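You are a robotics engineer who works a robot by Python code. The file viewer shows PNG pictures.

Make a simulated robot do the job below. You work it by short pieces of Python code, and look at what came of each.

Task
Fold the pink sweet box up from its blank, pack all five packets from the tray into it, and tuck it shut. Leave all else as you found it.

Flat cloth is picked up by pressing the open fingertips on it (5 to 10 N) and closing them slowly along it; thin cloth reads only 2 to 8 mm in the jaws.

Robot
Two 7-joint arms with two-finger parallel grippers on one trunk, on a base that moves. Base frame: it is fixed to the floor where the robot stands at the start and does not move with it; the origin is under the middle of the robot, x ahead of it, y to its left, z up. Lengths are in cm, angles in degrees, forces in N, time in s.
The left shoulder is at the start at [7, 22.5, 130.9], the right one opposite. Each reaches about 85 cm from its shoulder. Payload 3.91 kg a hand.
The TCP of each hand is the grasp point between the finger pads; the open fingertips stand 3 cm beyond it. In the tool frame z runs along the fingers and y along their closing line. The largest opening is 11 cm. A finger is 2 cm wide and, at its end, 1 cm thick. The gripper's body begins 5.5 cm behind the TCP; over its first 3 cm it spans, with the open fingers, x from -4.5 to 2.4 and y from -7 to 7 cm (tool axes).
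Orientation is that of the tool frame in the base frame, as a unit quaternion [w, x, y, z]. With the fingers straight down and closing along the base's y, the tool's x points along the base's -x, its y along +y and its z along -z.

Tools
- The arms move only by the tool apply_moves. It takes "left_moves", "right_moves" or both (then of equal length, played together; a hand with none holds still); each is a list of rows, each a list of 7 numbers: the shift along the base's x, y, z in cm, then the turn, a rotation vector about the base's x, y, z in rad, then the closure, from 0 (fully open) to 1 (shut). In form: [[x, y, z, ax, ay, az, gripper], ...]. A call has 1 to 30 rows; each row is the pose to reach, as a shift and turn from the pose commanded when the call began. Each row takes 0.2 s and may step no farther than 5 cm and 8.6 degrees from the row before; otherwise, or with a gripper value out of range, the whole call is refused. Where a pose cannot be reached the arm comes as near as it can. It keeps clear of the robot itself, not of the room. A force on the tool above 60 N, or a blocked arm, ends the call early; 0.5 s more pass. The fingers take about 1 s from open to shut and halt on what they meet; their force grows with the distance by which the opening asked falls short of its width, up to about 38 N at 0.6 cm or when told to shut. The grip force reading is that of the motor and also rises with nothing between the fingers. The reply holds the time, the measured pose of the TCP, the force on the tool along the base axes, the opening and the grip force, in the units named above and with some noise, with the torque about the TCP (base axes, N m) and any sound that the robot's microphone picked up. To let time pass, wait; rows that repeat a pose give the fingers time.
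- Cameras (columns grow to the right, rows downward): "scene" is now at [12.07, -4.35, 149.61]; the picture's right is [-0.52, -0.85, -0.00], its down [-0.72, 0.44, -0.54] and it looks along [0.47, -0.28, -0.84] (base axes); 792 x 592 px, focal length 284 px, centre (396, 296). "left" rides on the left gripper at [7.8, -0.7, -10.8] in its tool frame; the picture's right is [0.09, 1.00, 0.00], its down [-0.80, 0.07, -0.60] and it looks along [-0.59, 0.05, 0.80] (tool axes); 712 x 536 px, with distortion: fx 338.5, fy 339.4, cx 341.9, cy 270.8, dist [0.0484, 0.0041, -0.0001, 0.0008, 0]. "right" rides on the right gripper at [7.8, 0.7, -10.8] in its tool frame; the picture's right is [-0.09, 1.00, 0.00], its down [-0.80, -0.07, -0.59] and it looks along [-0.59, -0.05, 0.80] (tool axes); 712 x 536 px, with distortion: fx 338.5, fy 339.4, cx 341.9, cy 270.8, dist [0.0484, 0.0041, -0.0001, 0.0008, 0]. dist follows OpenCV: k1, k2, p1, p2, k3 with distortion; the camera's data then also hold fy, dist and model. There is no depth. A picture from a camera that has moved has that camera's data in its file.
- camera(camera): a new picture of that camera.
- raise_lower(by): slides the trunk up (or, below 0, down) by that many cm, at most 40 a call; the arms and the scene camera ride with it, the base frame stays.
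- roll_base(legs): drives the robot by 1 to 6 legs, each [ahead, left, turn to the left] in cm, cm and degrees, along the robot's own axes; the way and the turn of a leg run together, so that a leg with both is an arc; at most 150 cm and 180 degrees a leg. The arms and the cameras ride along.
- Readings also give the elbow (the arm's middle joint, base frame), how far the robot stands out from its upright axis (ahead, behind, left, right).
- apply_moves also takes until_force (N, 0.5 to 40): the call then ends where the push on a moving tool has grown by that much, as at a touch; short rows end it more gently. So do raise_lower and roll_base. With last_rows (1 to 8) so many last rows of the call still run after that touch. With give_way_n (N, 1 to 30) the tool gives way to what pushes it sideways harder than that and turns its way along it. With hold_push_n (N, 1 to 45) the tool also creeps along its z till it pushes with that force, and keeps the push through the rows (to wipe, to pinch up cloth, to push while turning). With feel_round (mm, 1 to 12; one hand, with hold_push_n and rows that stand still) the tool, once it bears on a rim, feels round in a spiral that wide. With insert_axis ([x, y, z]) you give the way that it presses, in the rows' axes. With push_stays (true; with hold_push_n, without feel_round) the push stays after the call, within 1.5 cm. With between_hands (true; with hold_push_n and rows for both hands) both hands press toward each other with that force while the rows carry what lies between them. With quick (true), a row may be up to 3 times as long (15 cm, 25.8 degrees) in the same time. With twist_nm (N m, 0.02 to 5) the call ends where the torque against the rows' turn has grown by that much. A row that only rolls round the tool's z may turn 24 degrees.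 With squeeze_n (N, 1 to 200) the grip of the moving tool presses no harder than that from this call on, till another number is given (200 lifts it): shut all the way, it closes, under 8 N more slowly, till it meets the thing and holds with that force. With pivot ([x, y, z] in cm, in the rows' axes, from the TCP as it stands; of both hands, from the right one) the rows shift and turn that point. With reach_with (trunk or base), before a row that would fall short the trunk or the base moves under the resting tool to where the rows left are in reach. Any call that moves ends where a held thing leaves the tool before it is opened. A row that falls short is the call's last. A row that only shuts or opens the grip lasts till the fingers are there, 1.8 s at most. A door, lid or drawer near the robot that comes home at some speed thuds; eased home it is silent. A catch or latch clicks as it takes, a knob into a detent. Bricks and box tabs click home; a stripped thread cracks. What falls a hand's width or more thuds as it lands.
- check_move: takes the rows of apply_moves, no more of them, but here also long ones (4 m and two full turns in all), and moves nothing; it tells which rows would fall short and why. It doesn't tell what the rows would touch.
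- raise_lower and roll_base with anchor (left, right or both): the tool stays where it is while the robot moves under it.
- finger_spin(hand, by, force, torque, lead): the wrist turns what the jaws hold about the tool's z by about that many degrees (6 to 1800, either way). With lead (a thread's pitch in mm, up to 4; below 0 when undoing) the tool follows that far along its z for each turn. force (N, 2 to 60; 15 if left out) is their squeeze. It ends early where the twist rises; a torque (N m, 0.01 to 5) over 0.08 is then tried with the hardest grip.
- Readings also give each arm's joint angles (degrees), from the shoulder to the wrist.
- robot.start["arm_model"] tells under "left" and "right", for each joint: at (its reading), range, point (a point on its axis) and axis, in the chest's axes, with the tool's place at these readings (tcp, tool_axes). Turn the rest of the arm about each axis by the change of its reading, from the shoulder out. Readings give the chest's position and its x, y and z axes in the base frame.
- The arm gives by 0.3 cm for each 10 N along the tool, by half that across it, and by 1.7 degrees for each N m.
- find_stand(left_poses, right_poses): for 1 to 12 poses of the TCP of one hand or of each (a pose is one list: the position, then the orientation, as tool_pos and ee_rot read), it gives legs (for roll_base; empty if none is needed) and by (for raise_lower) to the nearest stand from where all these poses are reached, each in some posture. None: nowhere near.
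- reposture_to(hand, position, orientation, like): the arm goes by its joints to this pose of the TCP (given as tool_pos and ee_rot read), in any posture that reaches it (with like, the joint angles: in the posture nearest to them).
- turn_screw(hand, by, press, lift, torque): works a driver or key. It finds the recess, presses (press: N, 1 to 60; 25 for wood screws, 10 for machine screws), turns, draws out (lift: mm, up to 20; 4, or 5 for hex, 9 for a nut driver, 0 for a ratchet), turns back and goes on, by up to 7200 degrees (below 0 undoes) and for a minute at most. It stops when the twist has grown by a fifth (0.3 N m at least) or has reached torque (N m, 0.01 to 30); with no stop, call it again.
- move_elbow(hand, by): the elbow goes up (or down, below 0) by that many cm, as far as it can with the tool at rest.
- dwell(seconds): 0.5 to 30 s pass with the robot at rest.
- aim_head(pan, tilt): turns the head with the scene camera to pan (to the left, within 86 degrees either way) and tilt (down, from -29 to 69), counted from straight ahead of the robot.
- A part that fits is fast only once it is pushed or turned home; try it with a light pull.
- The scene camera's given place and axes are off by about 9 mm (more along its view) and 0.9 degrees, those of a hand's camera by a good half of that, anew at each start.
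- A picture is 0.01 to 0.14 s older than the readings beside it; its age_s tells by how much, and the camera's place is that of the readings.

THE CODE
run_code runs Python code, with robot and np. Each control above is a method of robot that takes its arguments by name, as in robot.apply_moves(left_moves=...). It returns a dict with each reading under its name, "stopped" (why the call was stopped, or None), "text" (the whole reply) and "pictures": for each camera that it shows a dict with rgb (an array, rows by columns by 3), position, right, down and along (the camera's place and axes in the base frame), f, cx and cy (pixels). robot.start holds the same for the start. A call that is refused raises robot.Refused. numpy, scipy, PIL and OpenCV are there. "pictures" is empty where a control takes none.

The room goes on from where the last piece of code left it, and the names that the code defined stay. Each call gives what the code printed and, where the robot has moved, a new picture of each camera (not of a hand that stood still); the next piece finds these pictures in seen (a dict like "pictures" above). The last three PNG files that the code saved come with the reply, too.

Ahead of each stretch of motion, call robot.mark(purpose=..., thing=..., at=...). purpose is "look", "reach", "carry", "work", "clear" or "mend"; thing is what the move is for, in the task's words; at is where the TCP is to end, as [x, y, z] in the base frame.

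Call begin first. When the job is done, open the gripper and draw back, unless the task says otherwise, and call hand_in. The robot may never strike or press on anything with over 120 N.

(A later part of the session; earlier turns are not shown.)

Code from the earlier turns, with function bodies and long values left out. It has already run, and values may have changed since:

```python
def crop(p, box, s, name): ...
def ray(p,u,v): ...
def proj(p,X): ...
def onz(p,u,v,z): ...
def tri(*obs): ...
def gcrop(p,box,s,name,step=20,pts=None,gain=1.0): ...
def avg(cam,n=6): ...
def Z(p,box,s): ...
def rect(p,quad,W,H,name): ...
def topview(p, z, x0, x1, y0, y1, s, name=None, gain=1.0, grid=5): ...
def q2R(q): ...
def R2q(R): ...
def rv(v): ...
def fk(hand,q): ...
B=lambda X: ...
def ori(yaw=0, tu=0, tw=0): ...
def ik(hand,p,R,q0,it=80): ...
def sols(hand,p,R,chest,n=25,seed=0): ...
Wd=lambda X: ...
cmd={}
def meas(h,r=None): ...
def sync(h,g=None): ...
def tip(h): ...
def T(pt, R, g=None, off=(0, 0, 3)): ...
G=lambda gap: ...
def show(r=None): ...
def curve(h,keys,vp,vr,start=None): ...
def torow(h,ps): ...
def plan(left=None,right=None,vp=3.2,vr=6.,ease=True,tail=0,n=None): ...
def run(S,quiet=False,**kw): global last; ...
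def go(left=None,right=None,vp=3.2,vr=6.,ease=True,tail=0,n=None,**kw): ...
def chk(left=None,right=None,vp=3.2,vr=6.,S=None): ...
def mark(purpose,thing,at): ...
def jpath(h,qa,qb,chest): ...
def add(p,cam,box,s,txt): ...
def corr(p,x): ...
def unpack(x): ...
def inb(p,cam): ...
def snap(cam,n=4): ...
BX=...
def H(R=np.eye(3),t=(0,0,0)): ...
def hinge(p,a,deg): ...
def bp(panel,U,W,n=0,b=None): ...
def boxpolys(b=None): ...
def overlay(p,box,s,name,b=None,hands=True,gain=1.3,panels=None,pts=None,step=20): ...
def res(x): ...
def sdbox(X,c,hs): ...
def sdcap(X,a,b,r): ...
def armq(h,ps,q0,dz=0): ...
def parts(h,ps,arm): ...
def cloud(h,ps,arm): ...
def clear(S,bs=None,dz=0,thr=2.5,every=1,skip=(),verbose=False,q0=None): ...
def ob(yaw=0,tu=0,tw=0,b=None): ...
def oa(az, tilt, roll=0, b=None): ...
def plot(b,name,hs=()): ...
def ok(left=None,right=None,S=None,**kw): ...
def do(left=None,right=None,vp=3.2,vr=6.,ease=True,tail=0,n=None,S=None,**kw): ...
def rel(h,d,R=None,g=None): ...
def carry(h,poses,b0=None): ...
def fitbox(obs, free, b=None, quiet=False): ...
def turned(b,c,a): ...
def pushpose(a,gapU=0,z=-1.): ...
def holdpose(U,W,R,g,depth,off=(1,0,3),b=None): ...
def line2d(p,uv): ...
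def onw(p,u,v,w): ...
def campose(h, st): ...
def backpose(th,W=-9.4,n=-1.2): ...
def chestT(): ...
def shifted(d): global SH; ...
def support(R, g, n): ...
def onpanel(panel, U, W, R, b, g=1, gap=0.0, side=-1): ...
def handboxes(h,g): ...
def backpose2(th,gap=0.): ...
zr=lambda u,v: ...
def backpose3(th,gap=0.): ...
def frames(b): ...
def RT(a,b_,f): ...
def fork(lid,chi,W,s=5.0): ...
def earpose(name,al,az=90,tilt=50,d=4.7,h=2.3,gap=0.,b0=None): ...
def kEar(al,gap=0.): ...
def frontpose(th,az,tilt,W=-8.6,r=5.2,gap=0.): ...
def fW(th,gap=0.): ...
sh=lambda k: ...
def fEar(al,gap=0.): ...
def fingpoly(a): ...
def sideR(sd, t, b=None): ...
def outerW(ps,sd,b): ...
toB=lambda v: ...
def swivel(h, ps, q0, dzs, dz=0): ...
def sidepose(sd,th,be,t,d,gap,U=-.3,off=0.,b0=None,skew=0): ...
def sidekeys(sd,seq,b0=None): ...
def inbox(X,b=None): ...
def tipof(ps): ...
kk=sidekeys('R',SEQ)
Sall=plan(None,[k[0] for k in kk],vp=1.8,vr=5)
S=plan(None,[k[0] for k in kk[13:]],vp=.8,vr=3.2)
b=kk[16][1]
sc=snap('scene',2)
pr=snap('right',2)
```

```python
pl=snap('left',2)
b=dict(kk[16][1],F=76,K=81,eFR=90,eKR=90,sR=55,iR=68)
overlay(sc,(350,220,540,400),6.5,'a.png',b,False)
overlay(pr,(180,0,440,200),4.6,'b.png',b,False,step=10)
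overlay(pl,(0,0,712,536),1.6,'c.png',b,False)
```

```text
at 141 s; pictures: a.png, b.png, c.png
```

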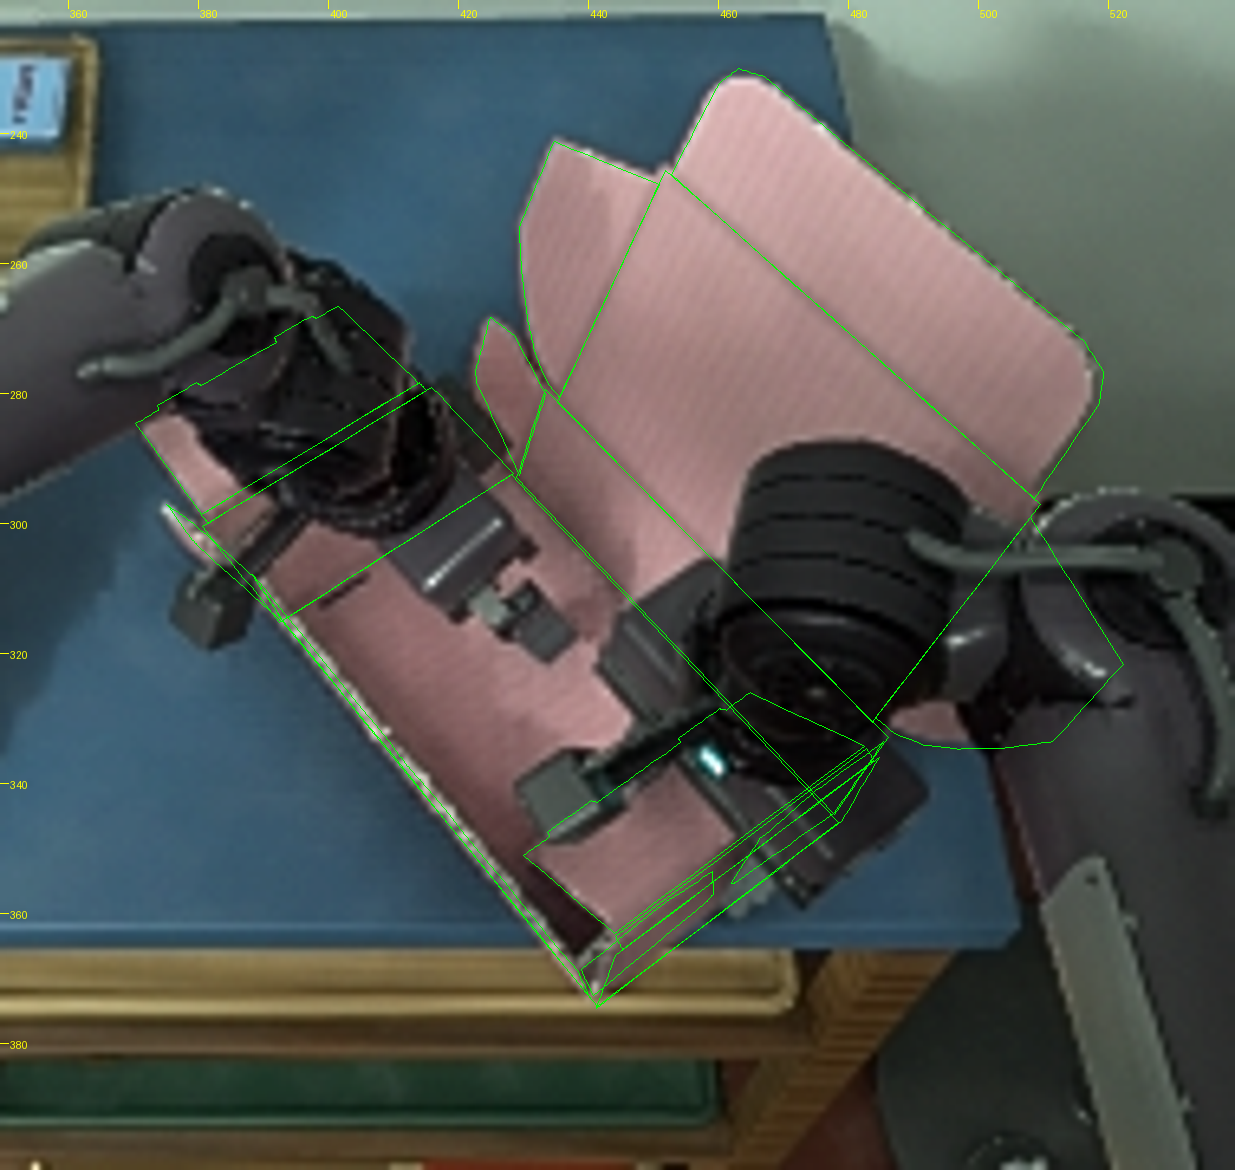

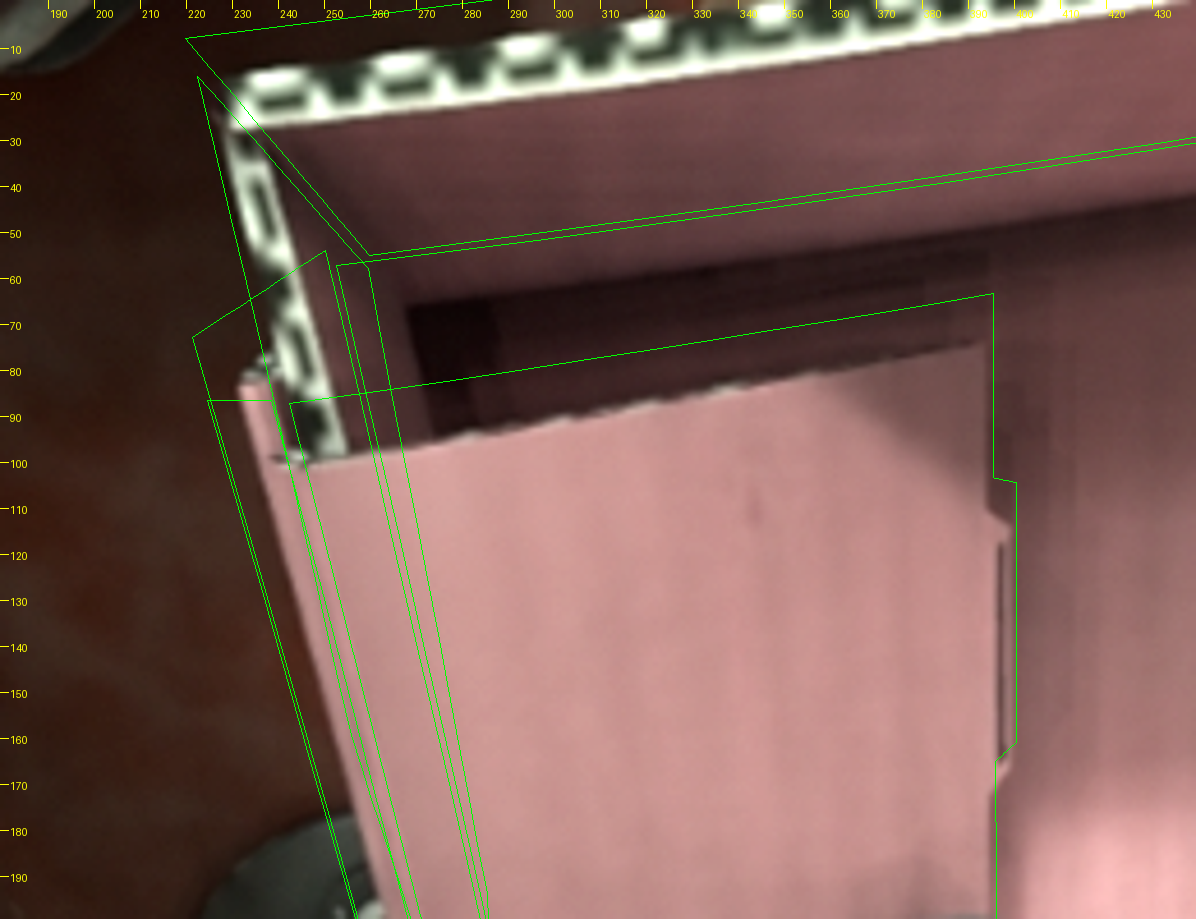

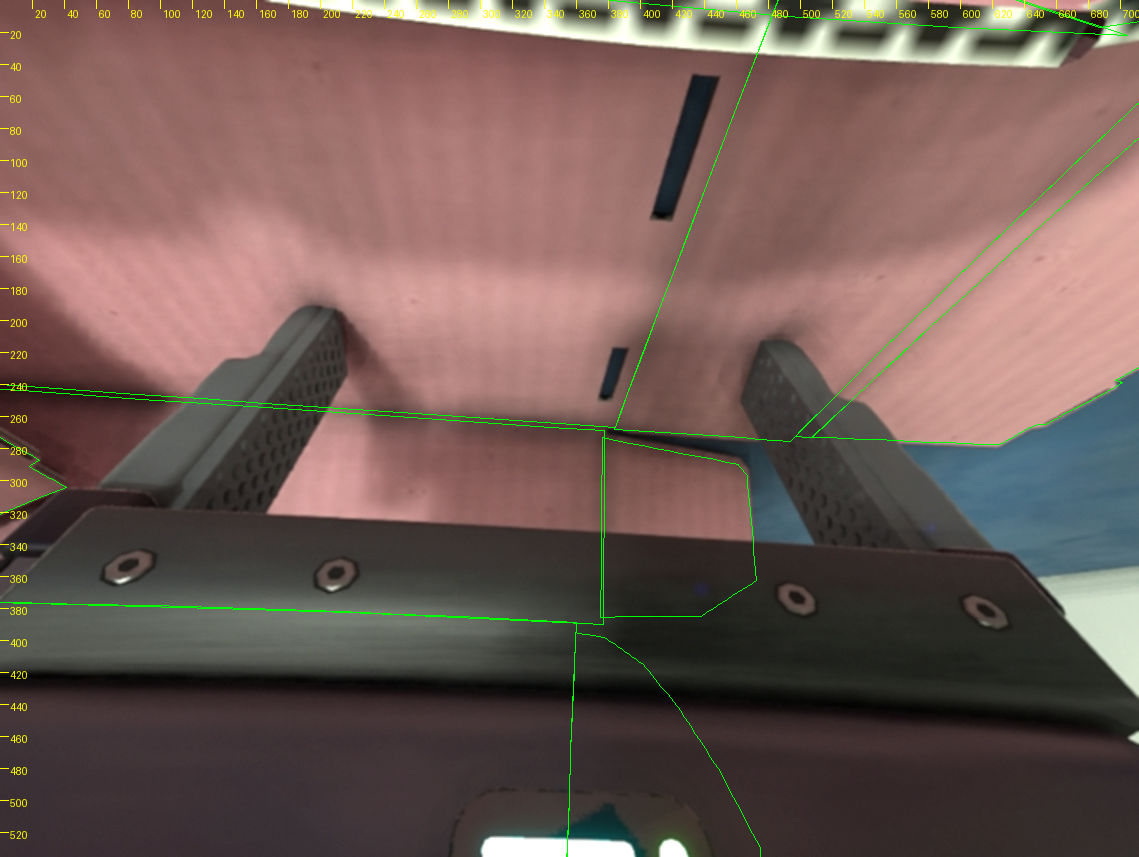

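```python
BX.update(oR=90,sR=55,iR=68,F=76,eFR=90,eKR=90)
def wallpinch(F,W,h,g,b0=None,extra=0):
    b=dict(b0 or BX,F=F); R=oa(0,90-F,0,b)@rv([0,0,np.pi/2])
    return T(bp('F',-(6.6+h),W,.02,b),R,g),b
pin,_=wallpinch(76,5.0,1.8,G(3.6))
up,_=wallpinch(76,5.0,7.8,G(3.6))
lk=[T(bp('base',.3,8.0,4.5),RT(cmd['left'][1],pin[1],.25),G(8)),T(bp('base',-3.5,6.8,8.6),RT(cmd['left'][1],pin[1],.7),G(4.5)),up,pin]
S=plan(lk,None); q=clear(S,thr=3,skip=('base','oL','bench')); print(ok(S=S),len(S['left']))
S2={'left':[wallpinch(F,5,1.8,1)[0] for F in(76,84,92)]}; clear(S2,[dict(BX,F=F) for F in (76,84,92)],q0=q,thr=3,skip=('base','oL','bench'))
```

```text
left margin (25, 'j2', 0) q end [ 61.  14. -98.  69. -50. -19.  -7.]
     other {'carr': (4.8, 1), 'body': (4.7, 4)}
True 20
left margin (16, 'j5', 2) q end [  64.   -5. -100.   41.  -68.  -12.   -8.]
     F {'tip': (-0.0, 2), 'fing': (-0.0, 2), 'carr': (3.0, 2)}
     other {'knob': (4.2, 2), 'wrist': (4.5, 2)}
at 141 s; pictures: scene
```

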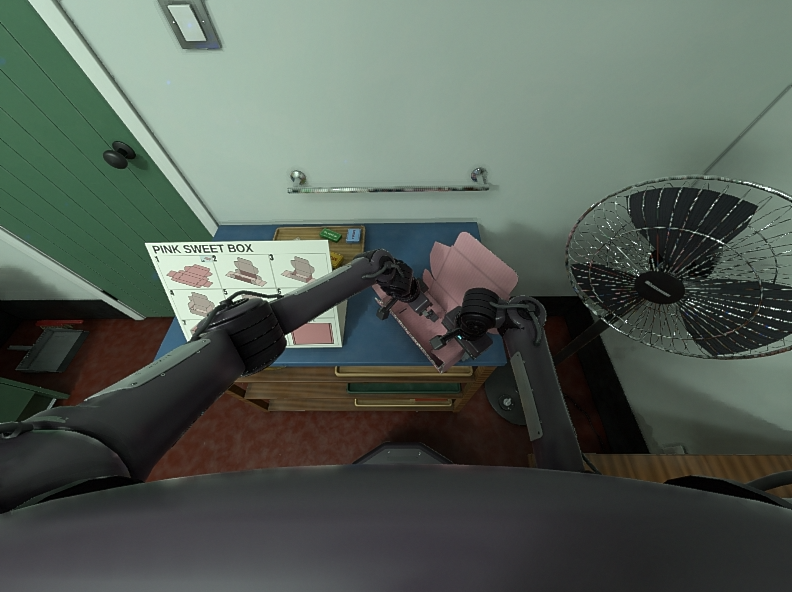

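```python
mark('reach','front wall of the box',pin[0])
run(S)
sc=snap('scene',2); overlay(sc,(350,220,540,400),6.5,'a.png',BX,False)
pl=snap('left',2); overlay(pl,(100,0,600,360),2.4,'b.png',BX,False)
```

```text
t 146.3 stopped: None
  left tip [ 54.28 -12.81  75.87] z [ 0.14 -0.2  -0.97] F [-0.75  0.1   0.7 ] M [-0.01 -0.02  0.  ] gap 3.65 0.0 q [ 61  16 -99  71 -50 -20  -7] elb [ 38.  17. 116.]
  right tip [ 46.99 -26.55  77.59] z [ 0.03  0.02 -1.  ] F [ 0.81 -0.29  3.3 ] M [ 0.05 -0.1   0.01] gap 5.04 0.7 q [  1   0  -1  91 -69 -89 125] elb [ 15. -34. 101.]
  > left joints allow a turn about the tool's z of: [200.0, -280.0]
  > stops so far: 1
at 146 s; pictures: scene, right, left, a.png, b.png
```

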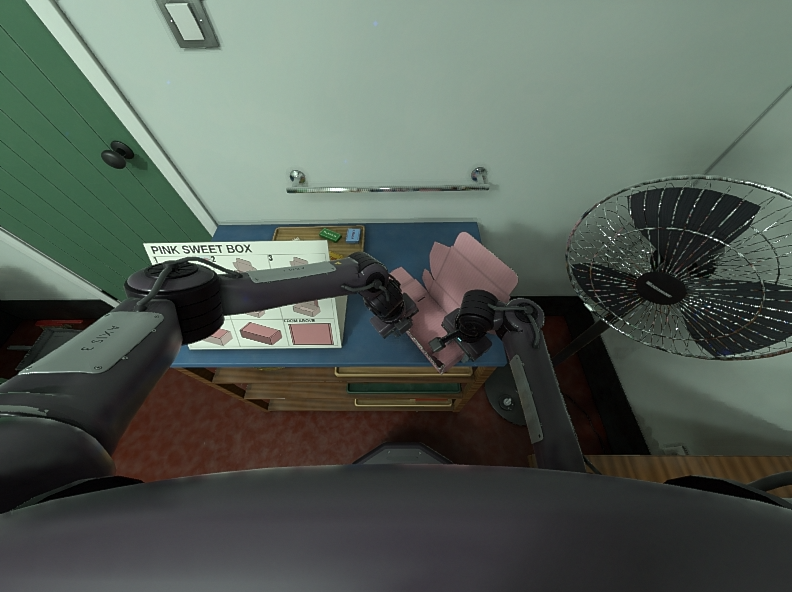

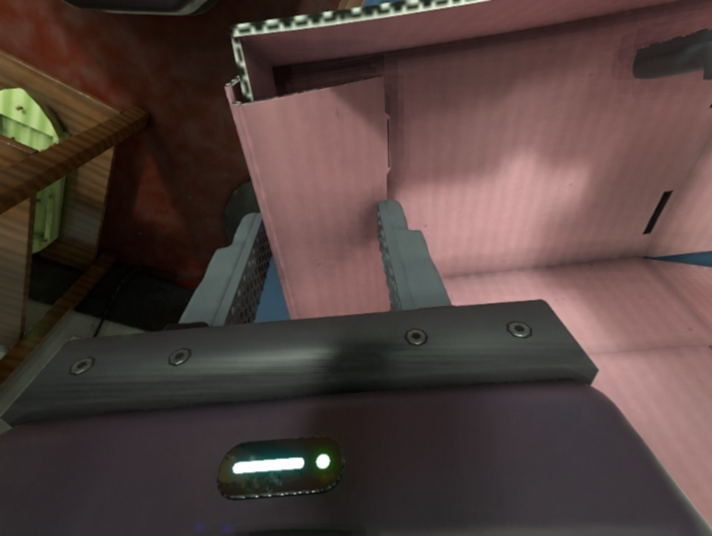

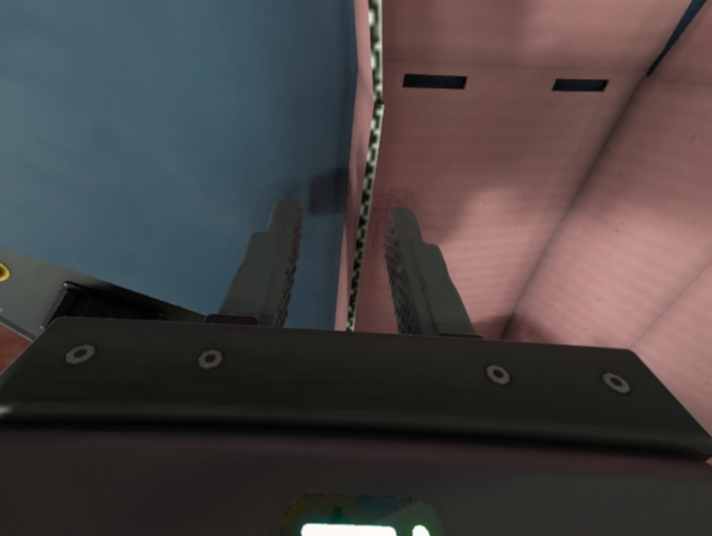

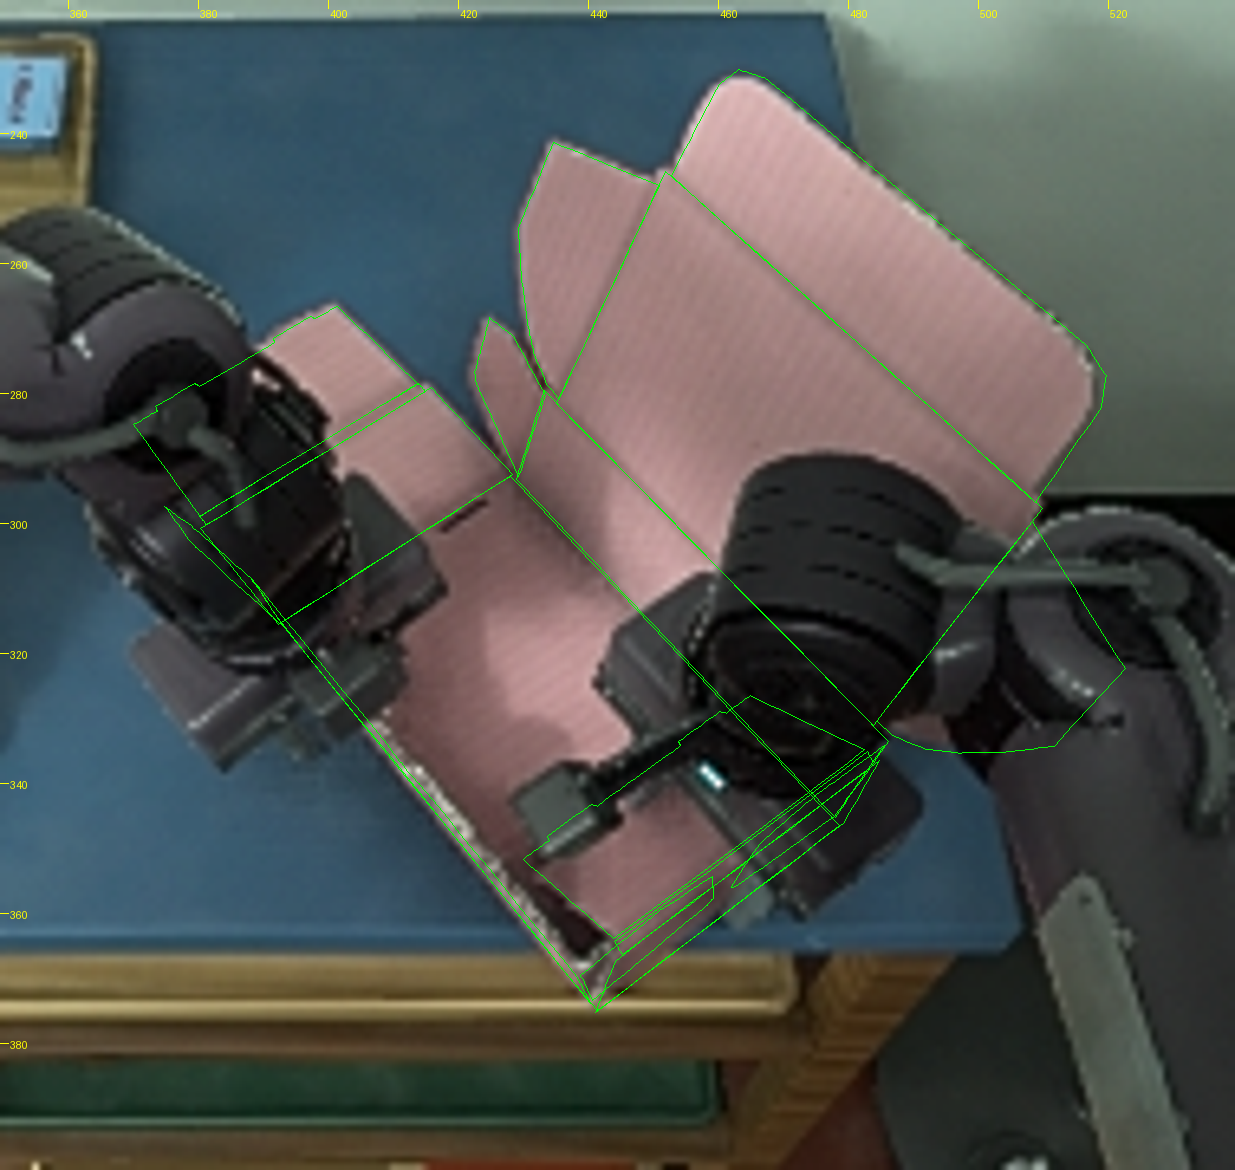

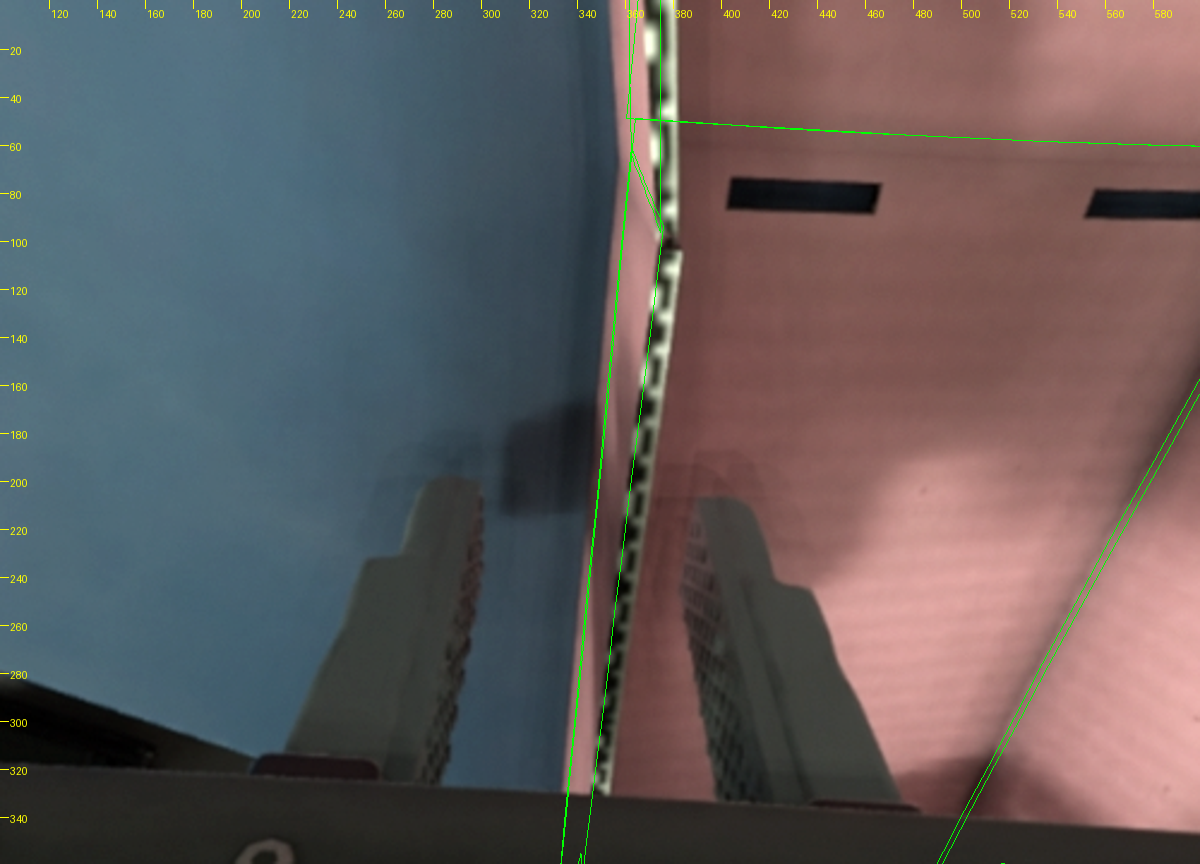

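```python
pr=snap('right',2); overlay(pr,(180,0,460,330),3.4,'a.png',BX,False,step=10,panels=[])
mark('work','front wall of the box',wallpinch(91,5,1.8,1)[0][0])
p0=wallpinch(77,5,1.8,1)[0]
S={'left':[p0]*5+[wallpinch(F,5,1.8,1)[0] for F in(79,82,85,88,90,91,91)]}
do(S=S,squeeze_n=25)
BX.update(F=90)
pr=snap('right',2); overlay(pr,(180,0,460,330),3.4,'b.png',BX,False,step=10,panels=['F','eFR','base'])
sc=snap('scene',2); overlay(sc,(350,220,540,400),6.5,'c.png',BX,False)
```

```text
t 149.6 stopped: None
  left tip [ 54.69 -13.12  76.17] z [-0.01  0.01 -1.  ] F [-0.74 -2.18 -0.9 ] M [-0.07  0.02 -0.05] gap 0.26 24.7 q [ 64  -1 -99  49 -67 -14  -6] elb [ 39.   8. 117.]
  right tip [ 47.02 -26.62  77.42] z [ 0.03  0.02 -1.  ] F [1.06 1.43 1.7 ] M [ 0.05 -0.06  0.  ] gap 5.04 0.5 q [  0   0  -1  91 -69 -89 125] elb [ 15. -34. 101.]
  > left joints allow a turn about the tool's z of: [200.0, -260.0]
  > stops so far: 1
at 150 s; pictures: scene, left, a.png, b.png, c.png
```

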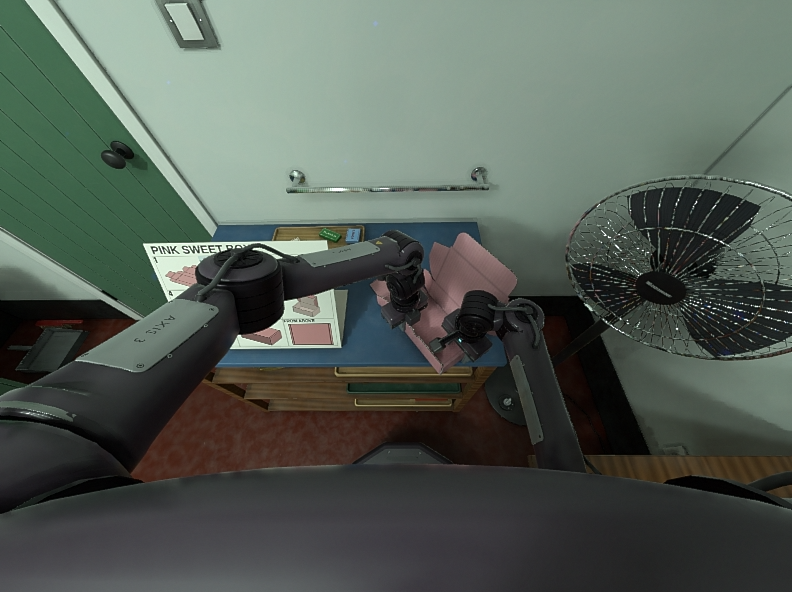

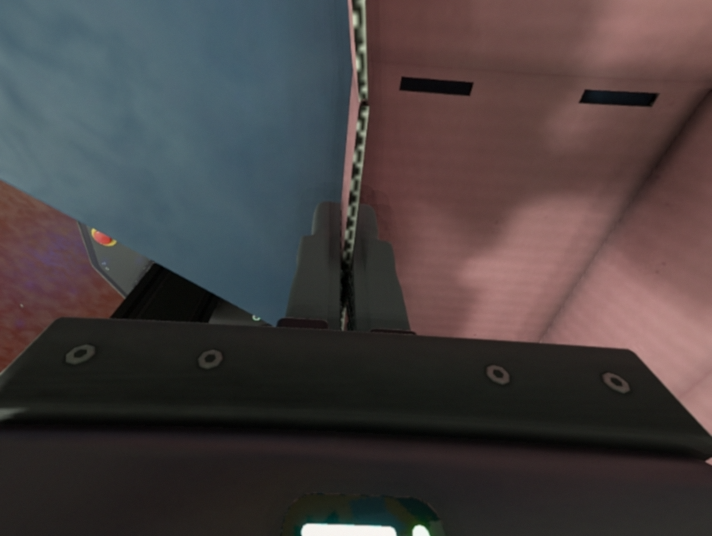

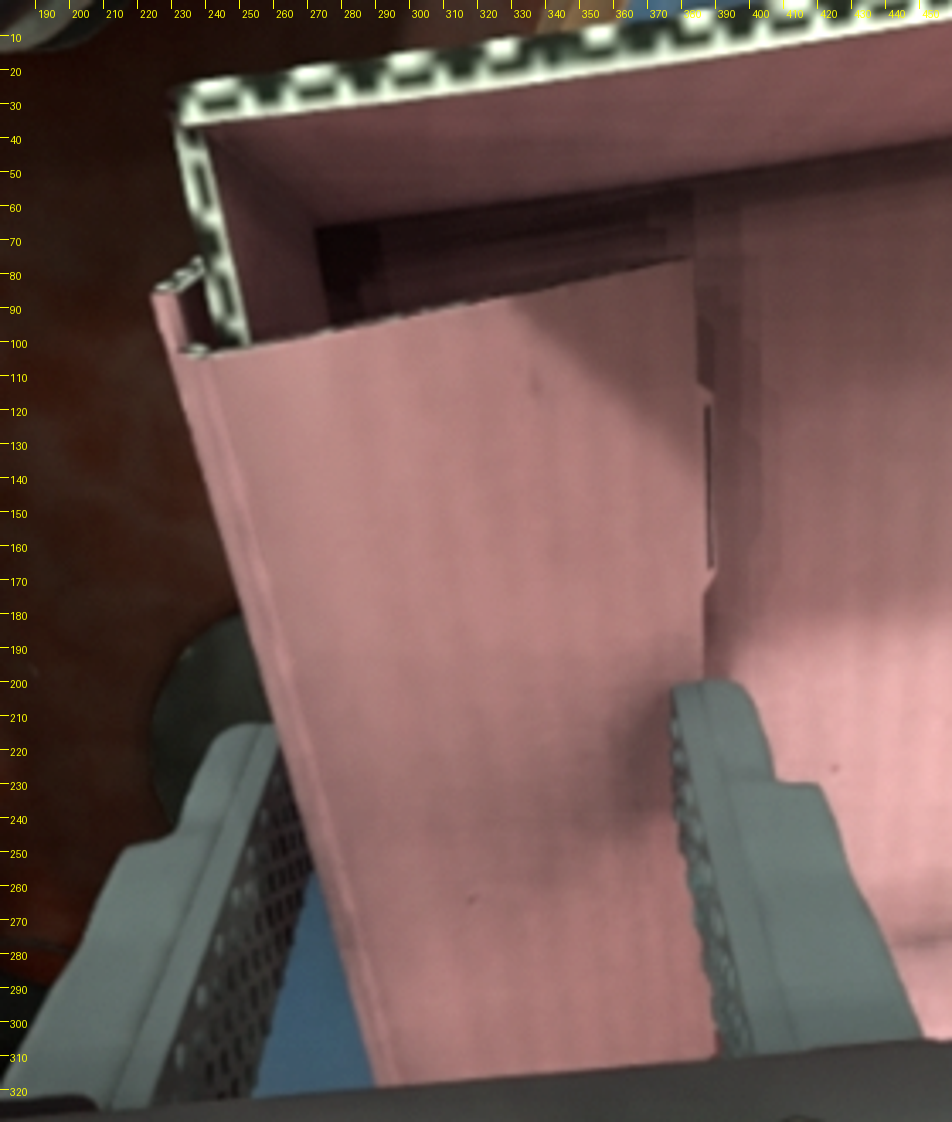

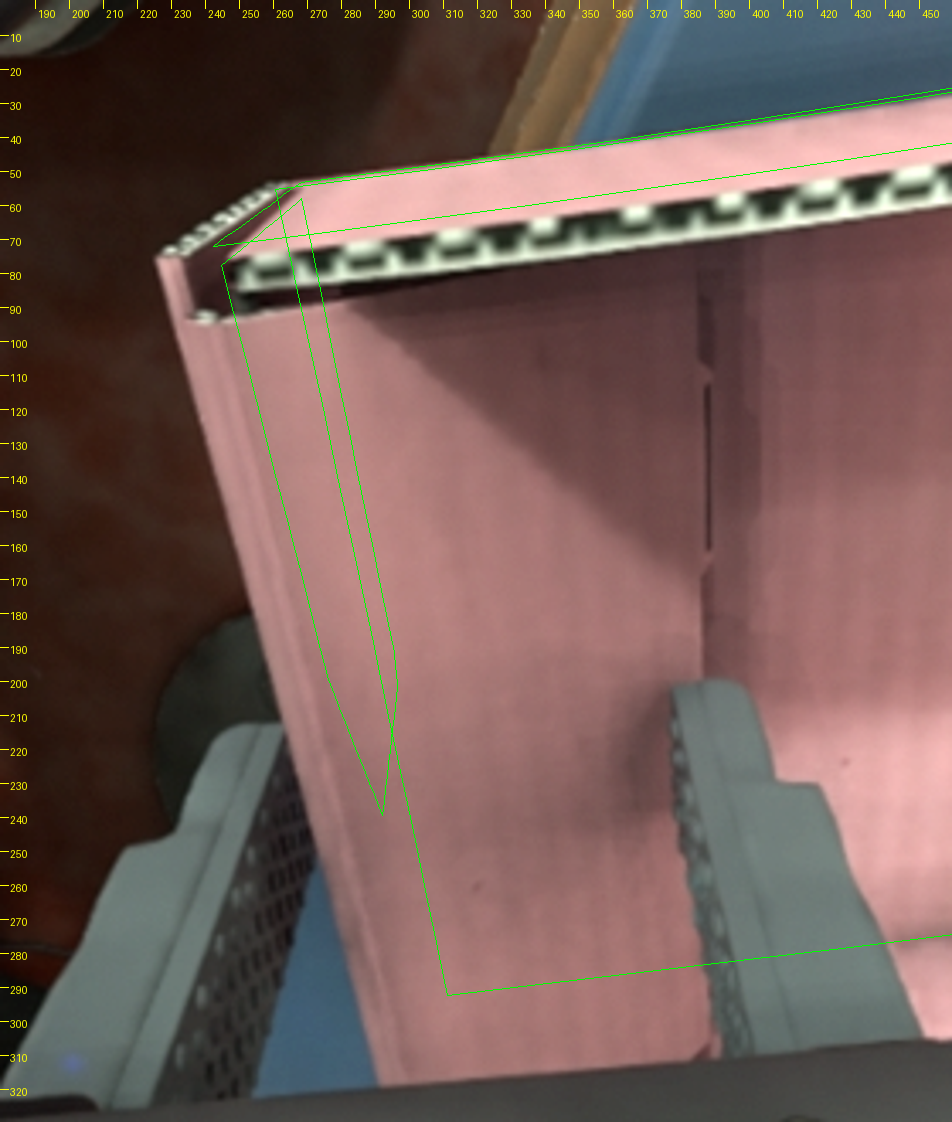

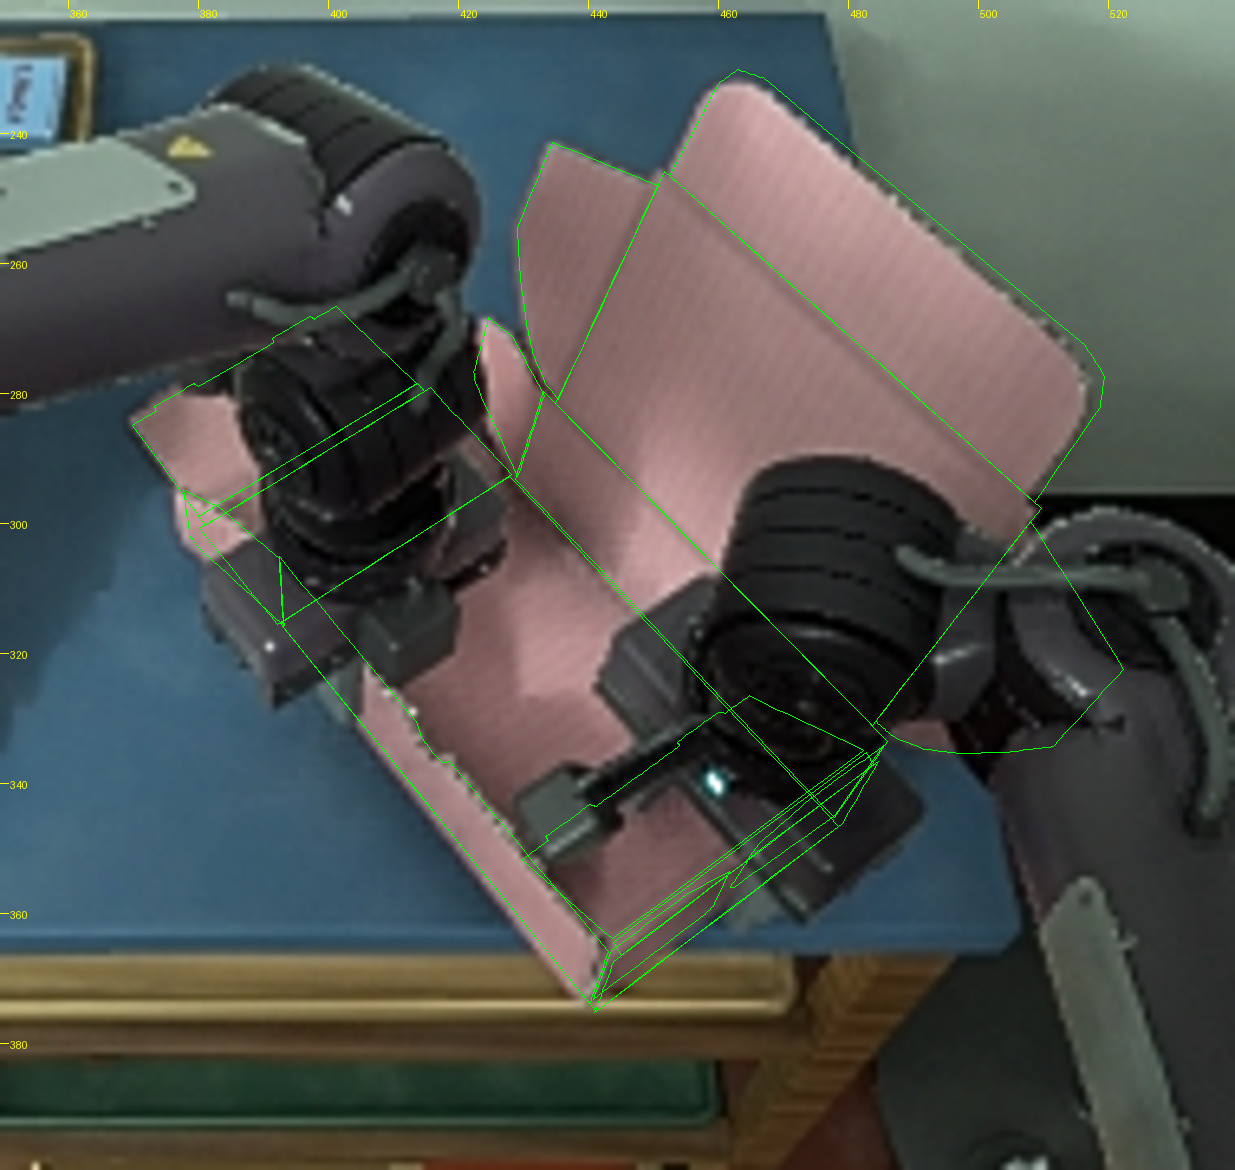

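```python
def sidepinch(sd,W,z,gap,t=0,U=-.2,b=None):
    return T(bp('base',U,W,z,b),sideR(sd,t,b)[0],G(gap))
print(inbox(tipof(cmd['right'])))
ks=[(4.3,-9.4,2.9,1.5),(3.5,-9.65,2.5,1),(2.7,-9.9,2.1,.5),(1.9,-10.2,1.85,0),(1.1,-10.45,1.75,0),(0,-10.5,1.7,0)]
seq=[];pv=(5,inbox(tipof(cmd['right']))[1],inbox(tipof(cmd['right']))[2],2)
for k in ks:
    for a in(.5,1):
        x=np.array(pv)*(1-a)+np.array(k)*a; seq.append(sidepinch('R',x[1],x[2],x[0],x[3]))
    pv=k
S={'right':seq+[seq[-1]]*3}
mark('work','right side wall of the box',seq[-1][0])
do(S=S,squeeze_n=30)
BX.update(sR=90,iR=90)
pr=snap('right',2); overlay(pr,(180,0,520,330),3.4,'b.png',BX,False,step=10,panels=[])
sc=snap('scene',2); overlay(sc,(350,220,540,400),6.5,'c.png',BX,False)
```

```text
[-0.2  -9.18  3.11]
t 152.8 stopped: None
  left tip [ 54.46 -13.14  75.96] z [-0.01  0.01 -1.  ] F [-5.58 -3.83 -2.2 ] M [-0.05 -0.07 -0.11] gap 0.26 24.6 q [ 64  -1 -99  49 -67 -14  -6] elb [ 39.   8. 117.]
  right tip [ 46.26 -27.14  76.56] z [ 0.01  0.01 -1.  ] F [7.89 5.61 9.8 ] M [ 0.11 -0.35 -0.12] gap 2.33 23.9 q [  0   2  -2  90 -68 -88 125] elb [ 14. -35. 101.]
  > right joints allow a turn about the tool's z of: [180.0, -310.0]
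  > stops so far: 1
at 154 s; pictures: scene, right, b.png, c.png
```

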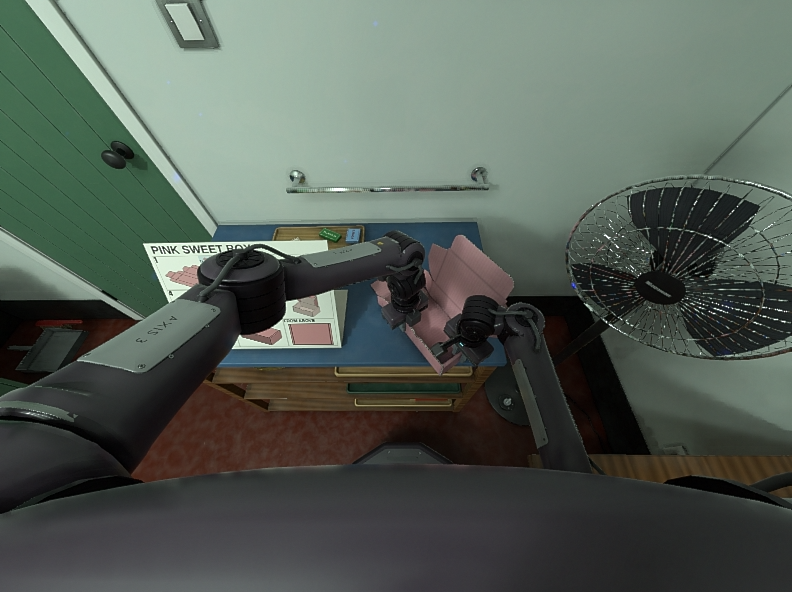

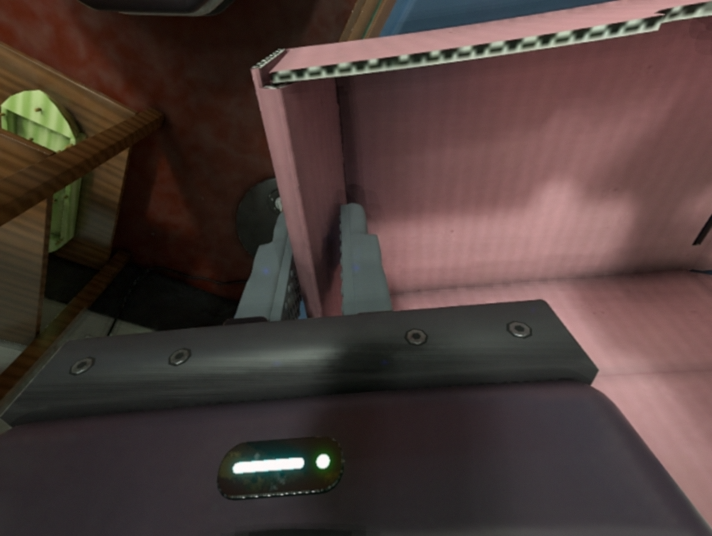

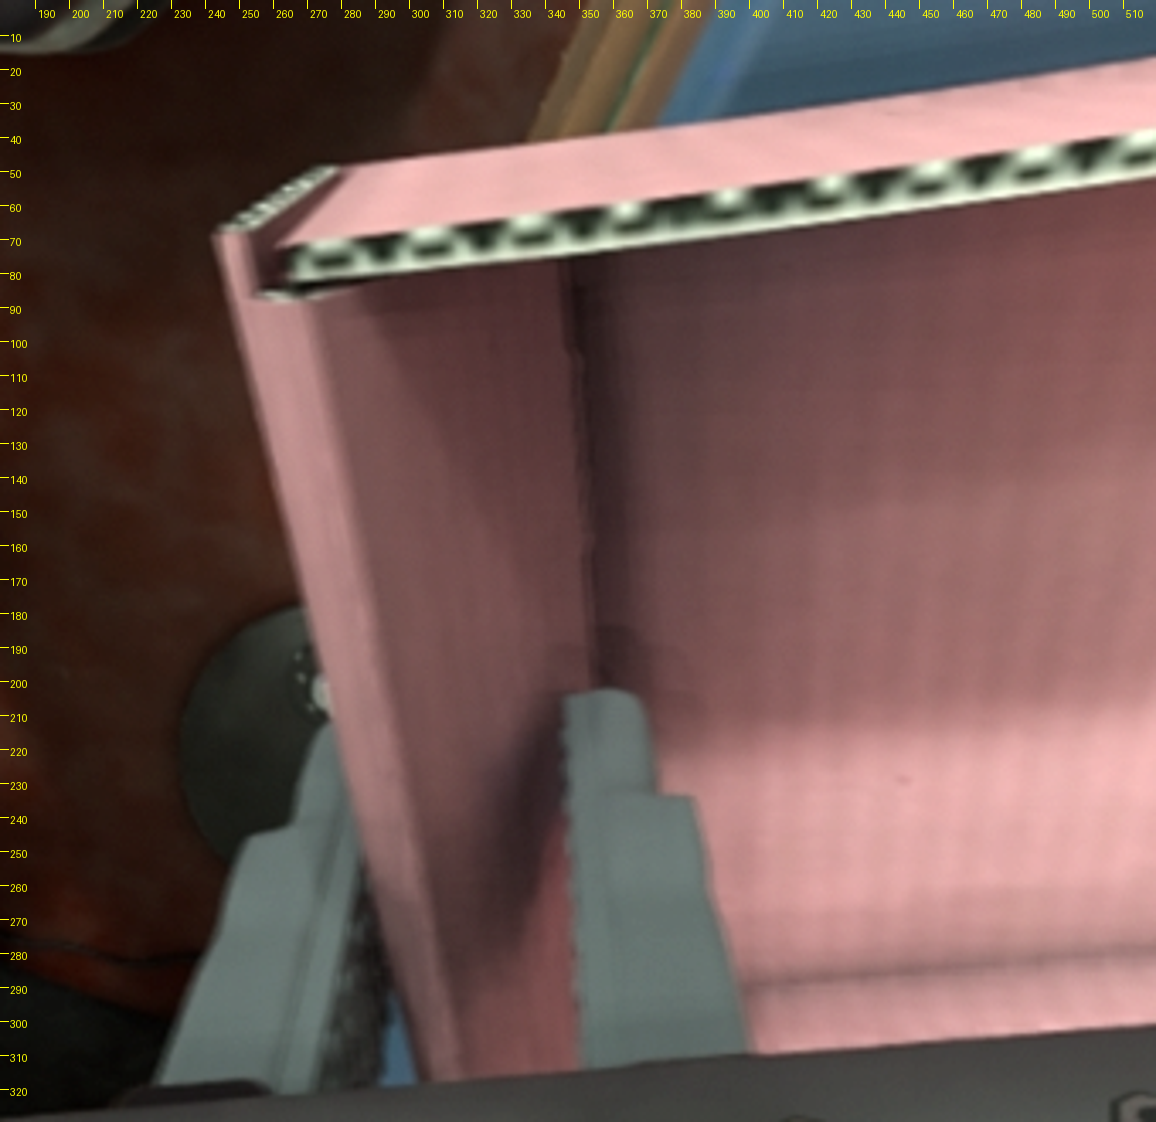

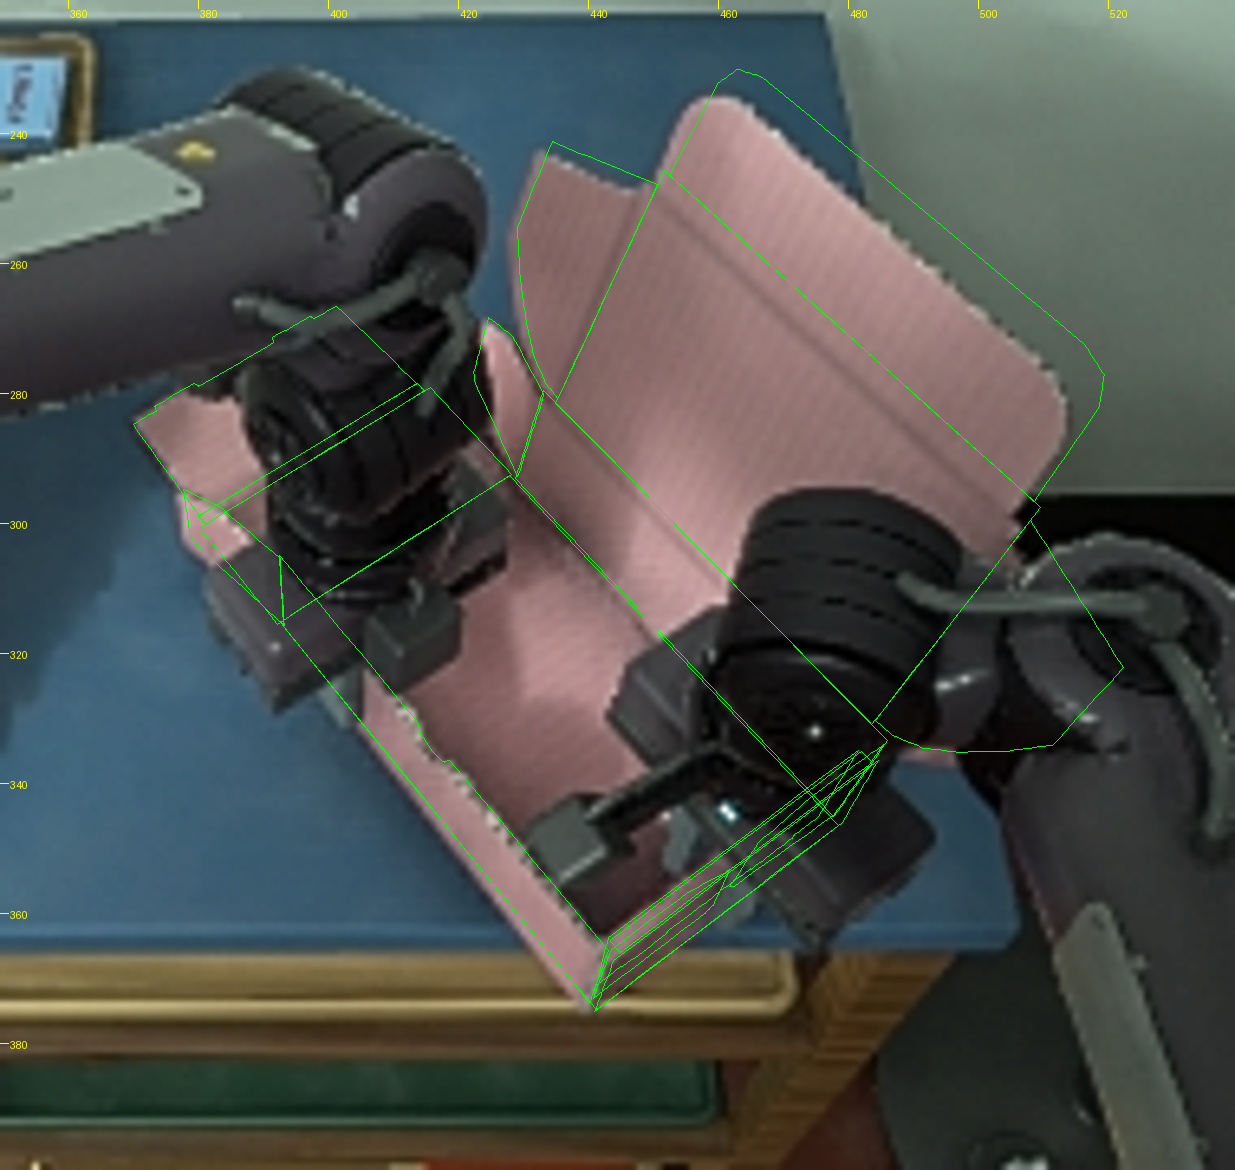

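```python
ps=sidepinch('R',-10.35,2.35,0)
mark('work','right side wall of the box',ps[0])
S=plan(None,[ps],n=3,tail=4)
do(S=S,squeeze_n=200)
pr=snap('right',2); overlay(pr,(180,0,520,330),3.4,'b.png',BX,False,step=10,panels=[])
sc=snap('scene',2); overlay(sc,(350,220,540,400),6.5,'c.png',dict(BX,K=86),False)
```

```text
t 155.5 stopped: None
  left tip [ 54.63 -13.01  76.2 ] z [-0.01  0.01 -1.  ] F [0.43 1.05 1.9 ] M [-0.16  0.17 -0.06] gap 0.26 24.5 q [ 64  -1 -99  48 -67 -14  -6] elb [ 39.   8. 117.]
  right tip [ 45.94 -27.46  76.57] z [-0.01 -0.   -1.  ] F [-0.66 -1.74  0.5 ] M [-0.02 -0.01  0.02] gap 0.83 37.6 q [  0   1  -1  90 -68 -90 124] elb [ 15. -35. 101.]
  > right joints allow a turn about the tool's z of: [180.0, -310.0]
  > stops so far: 1
at 156 s; pictures: scene, right, b.png, c.png
```

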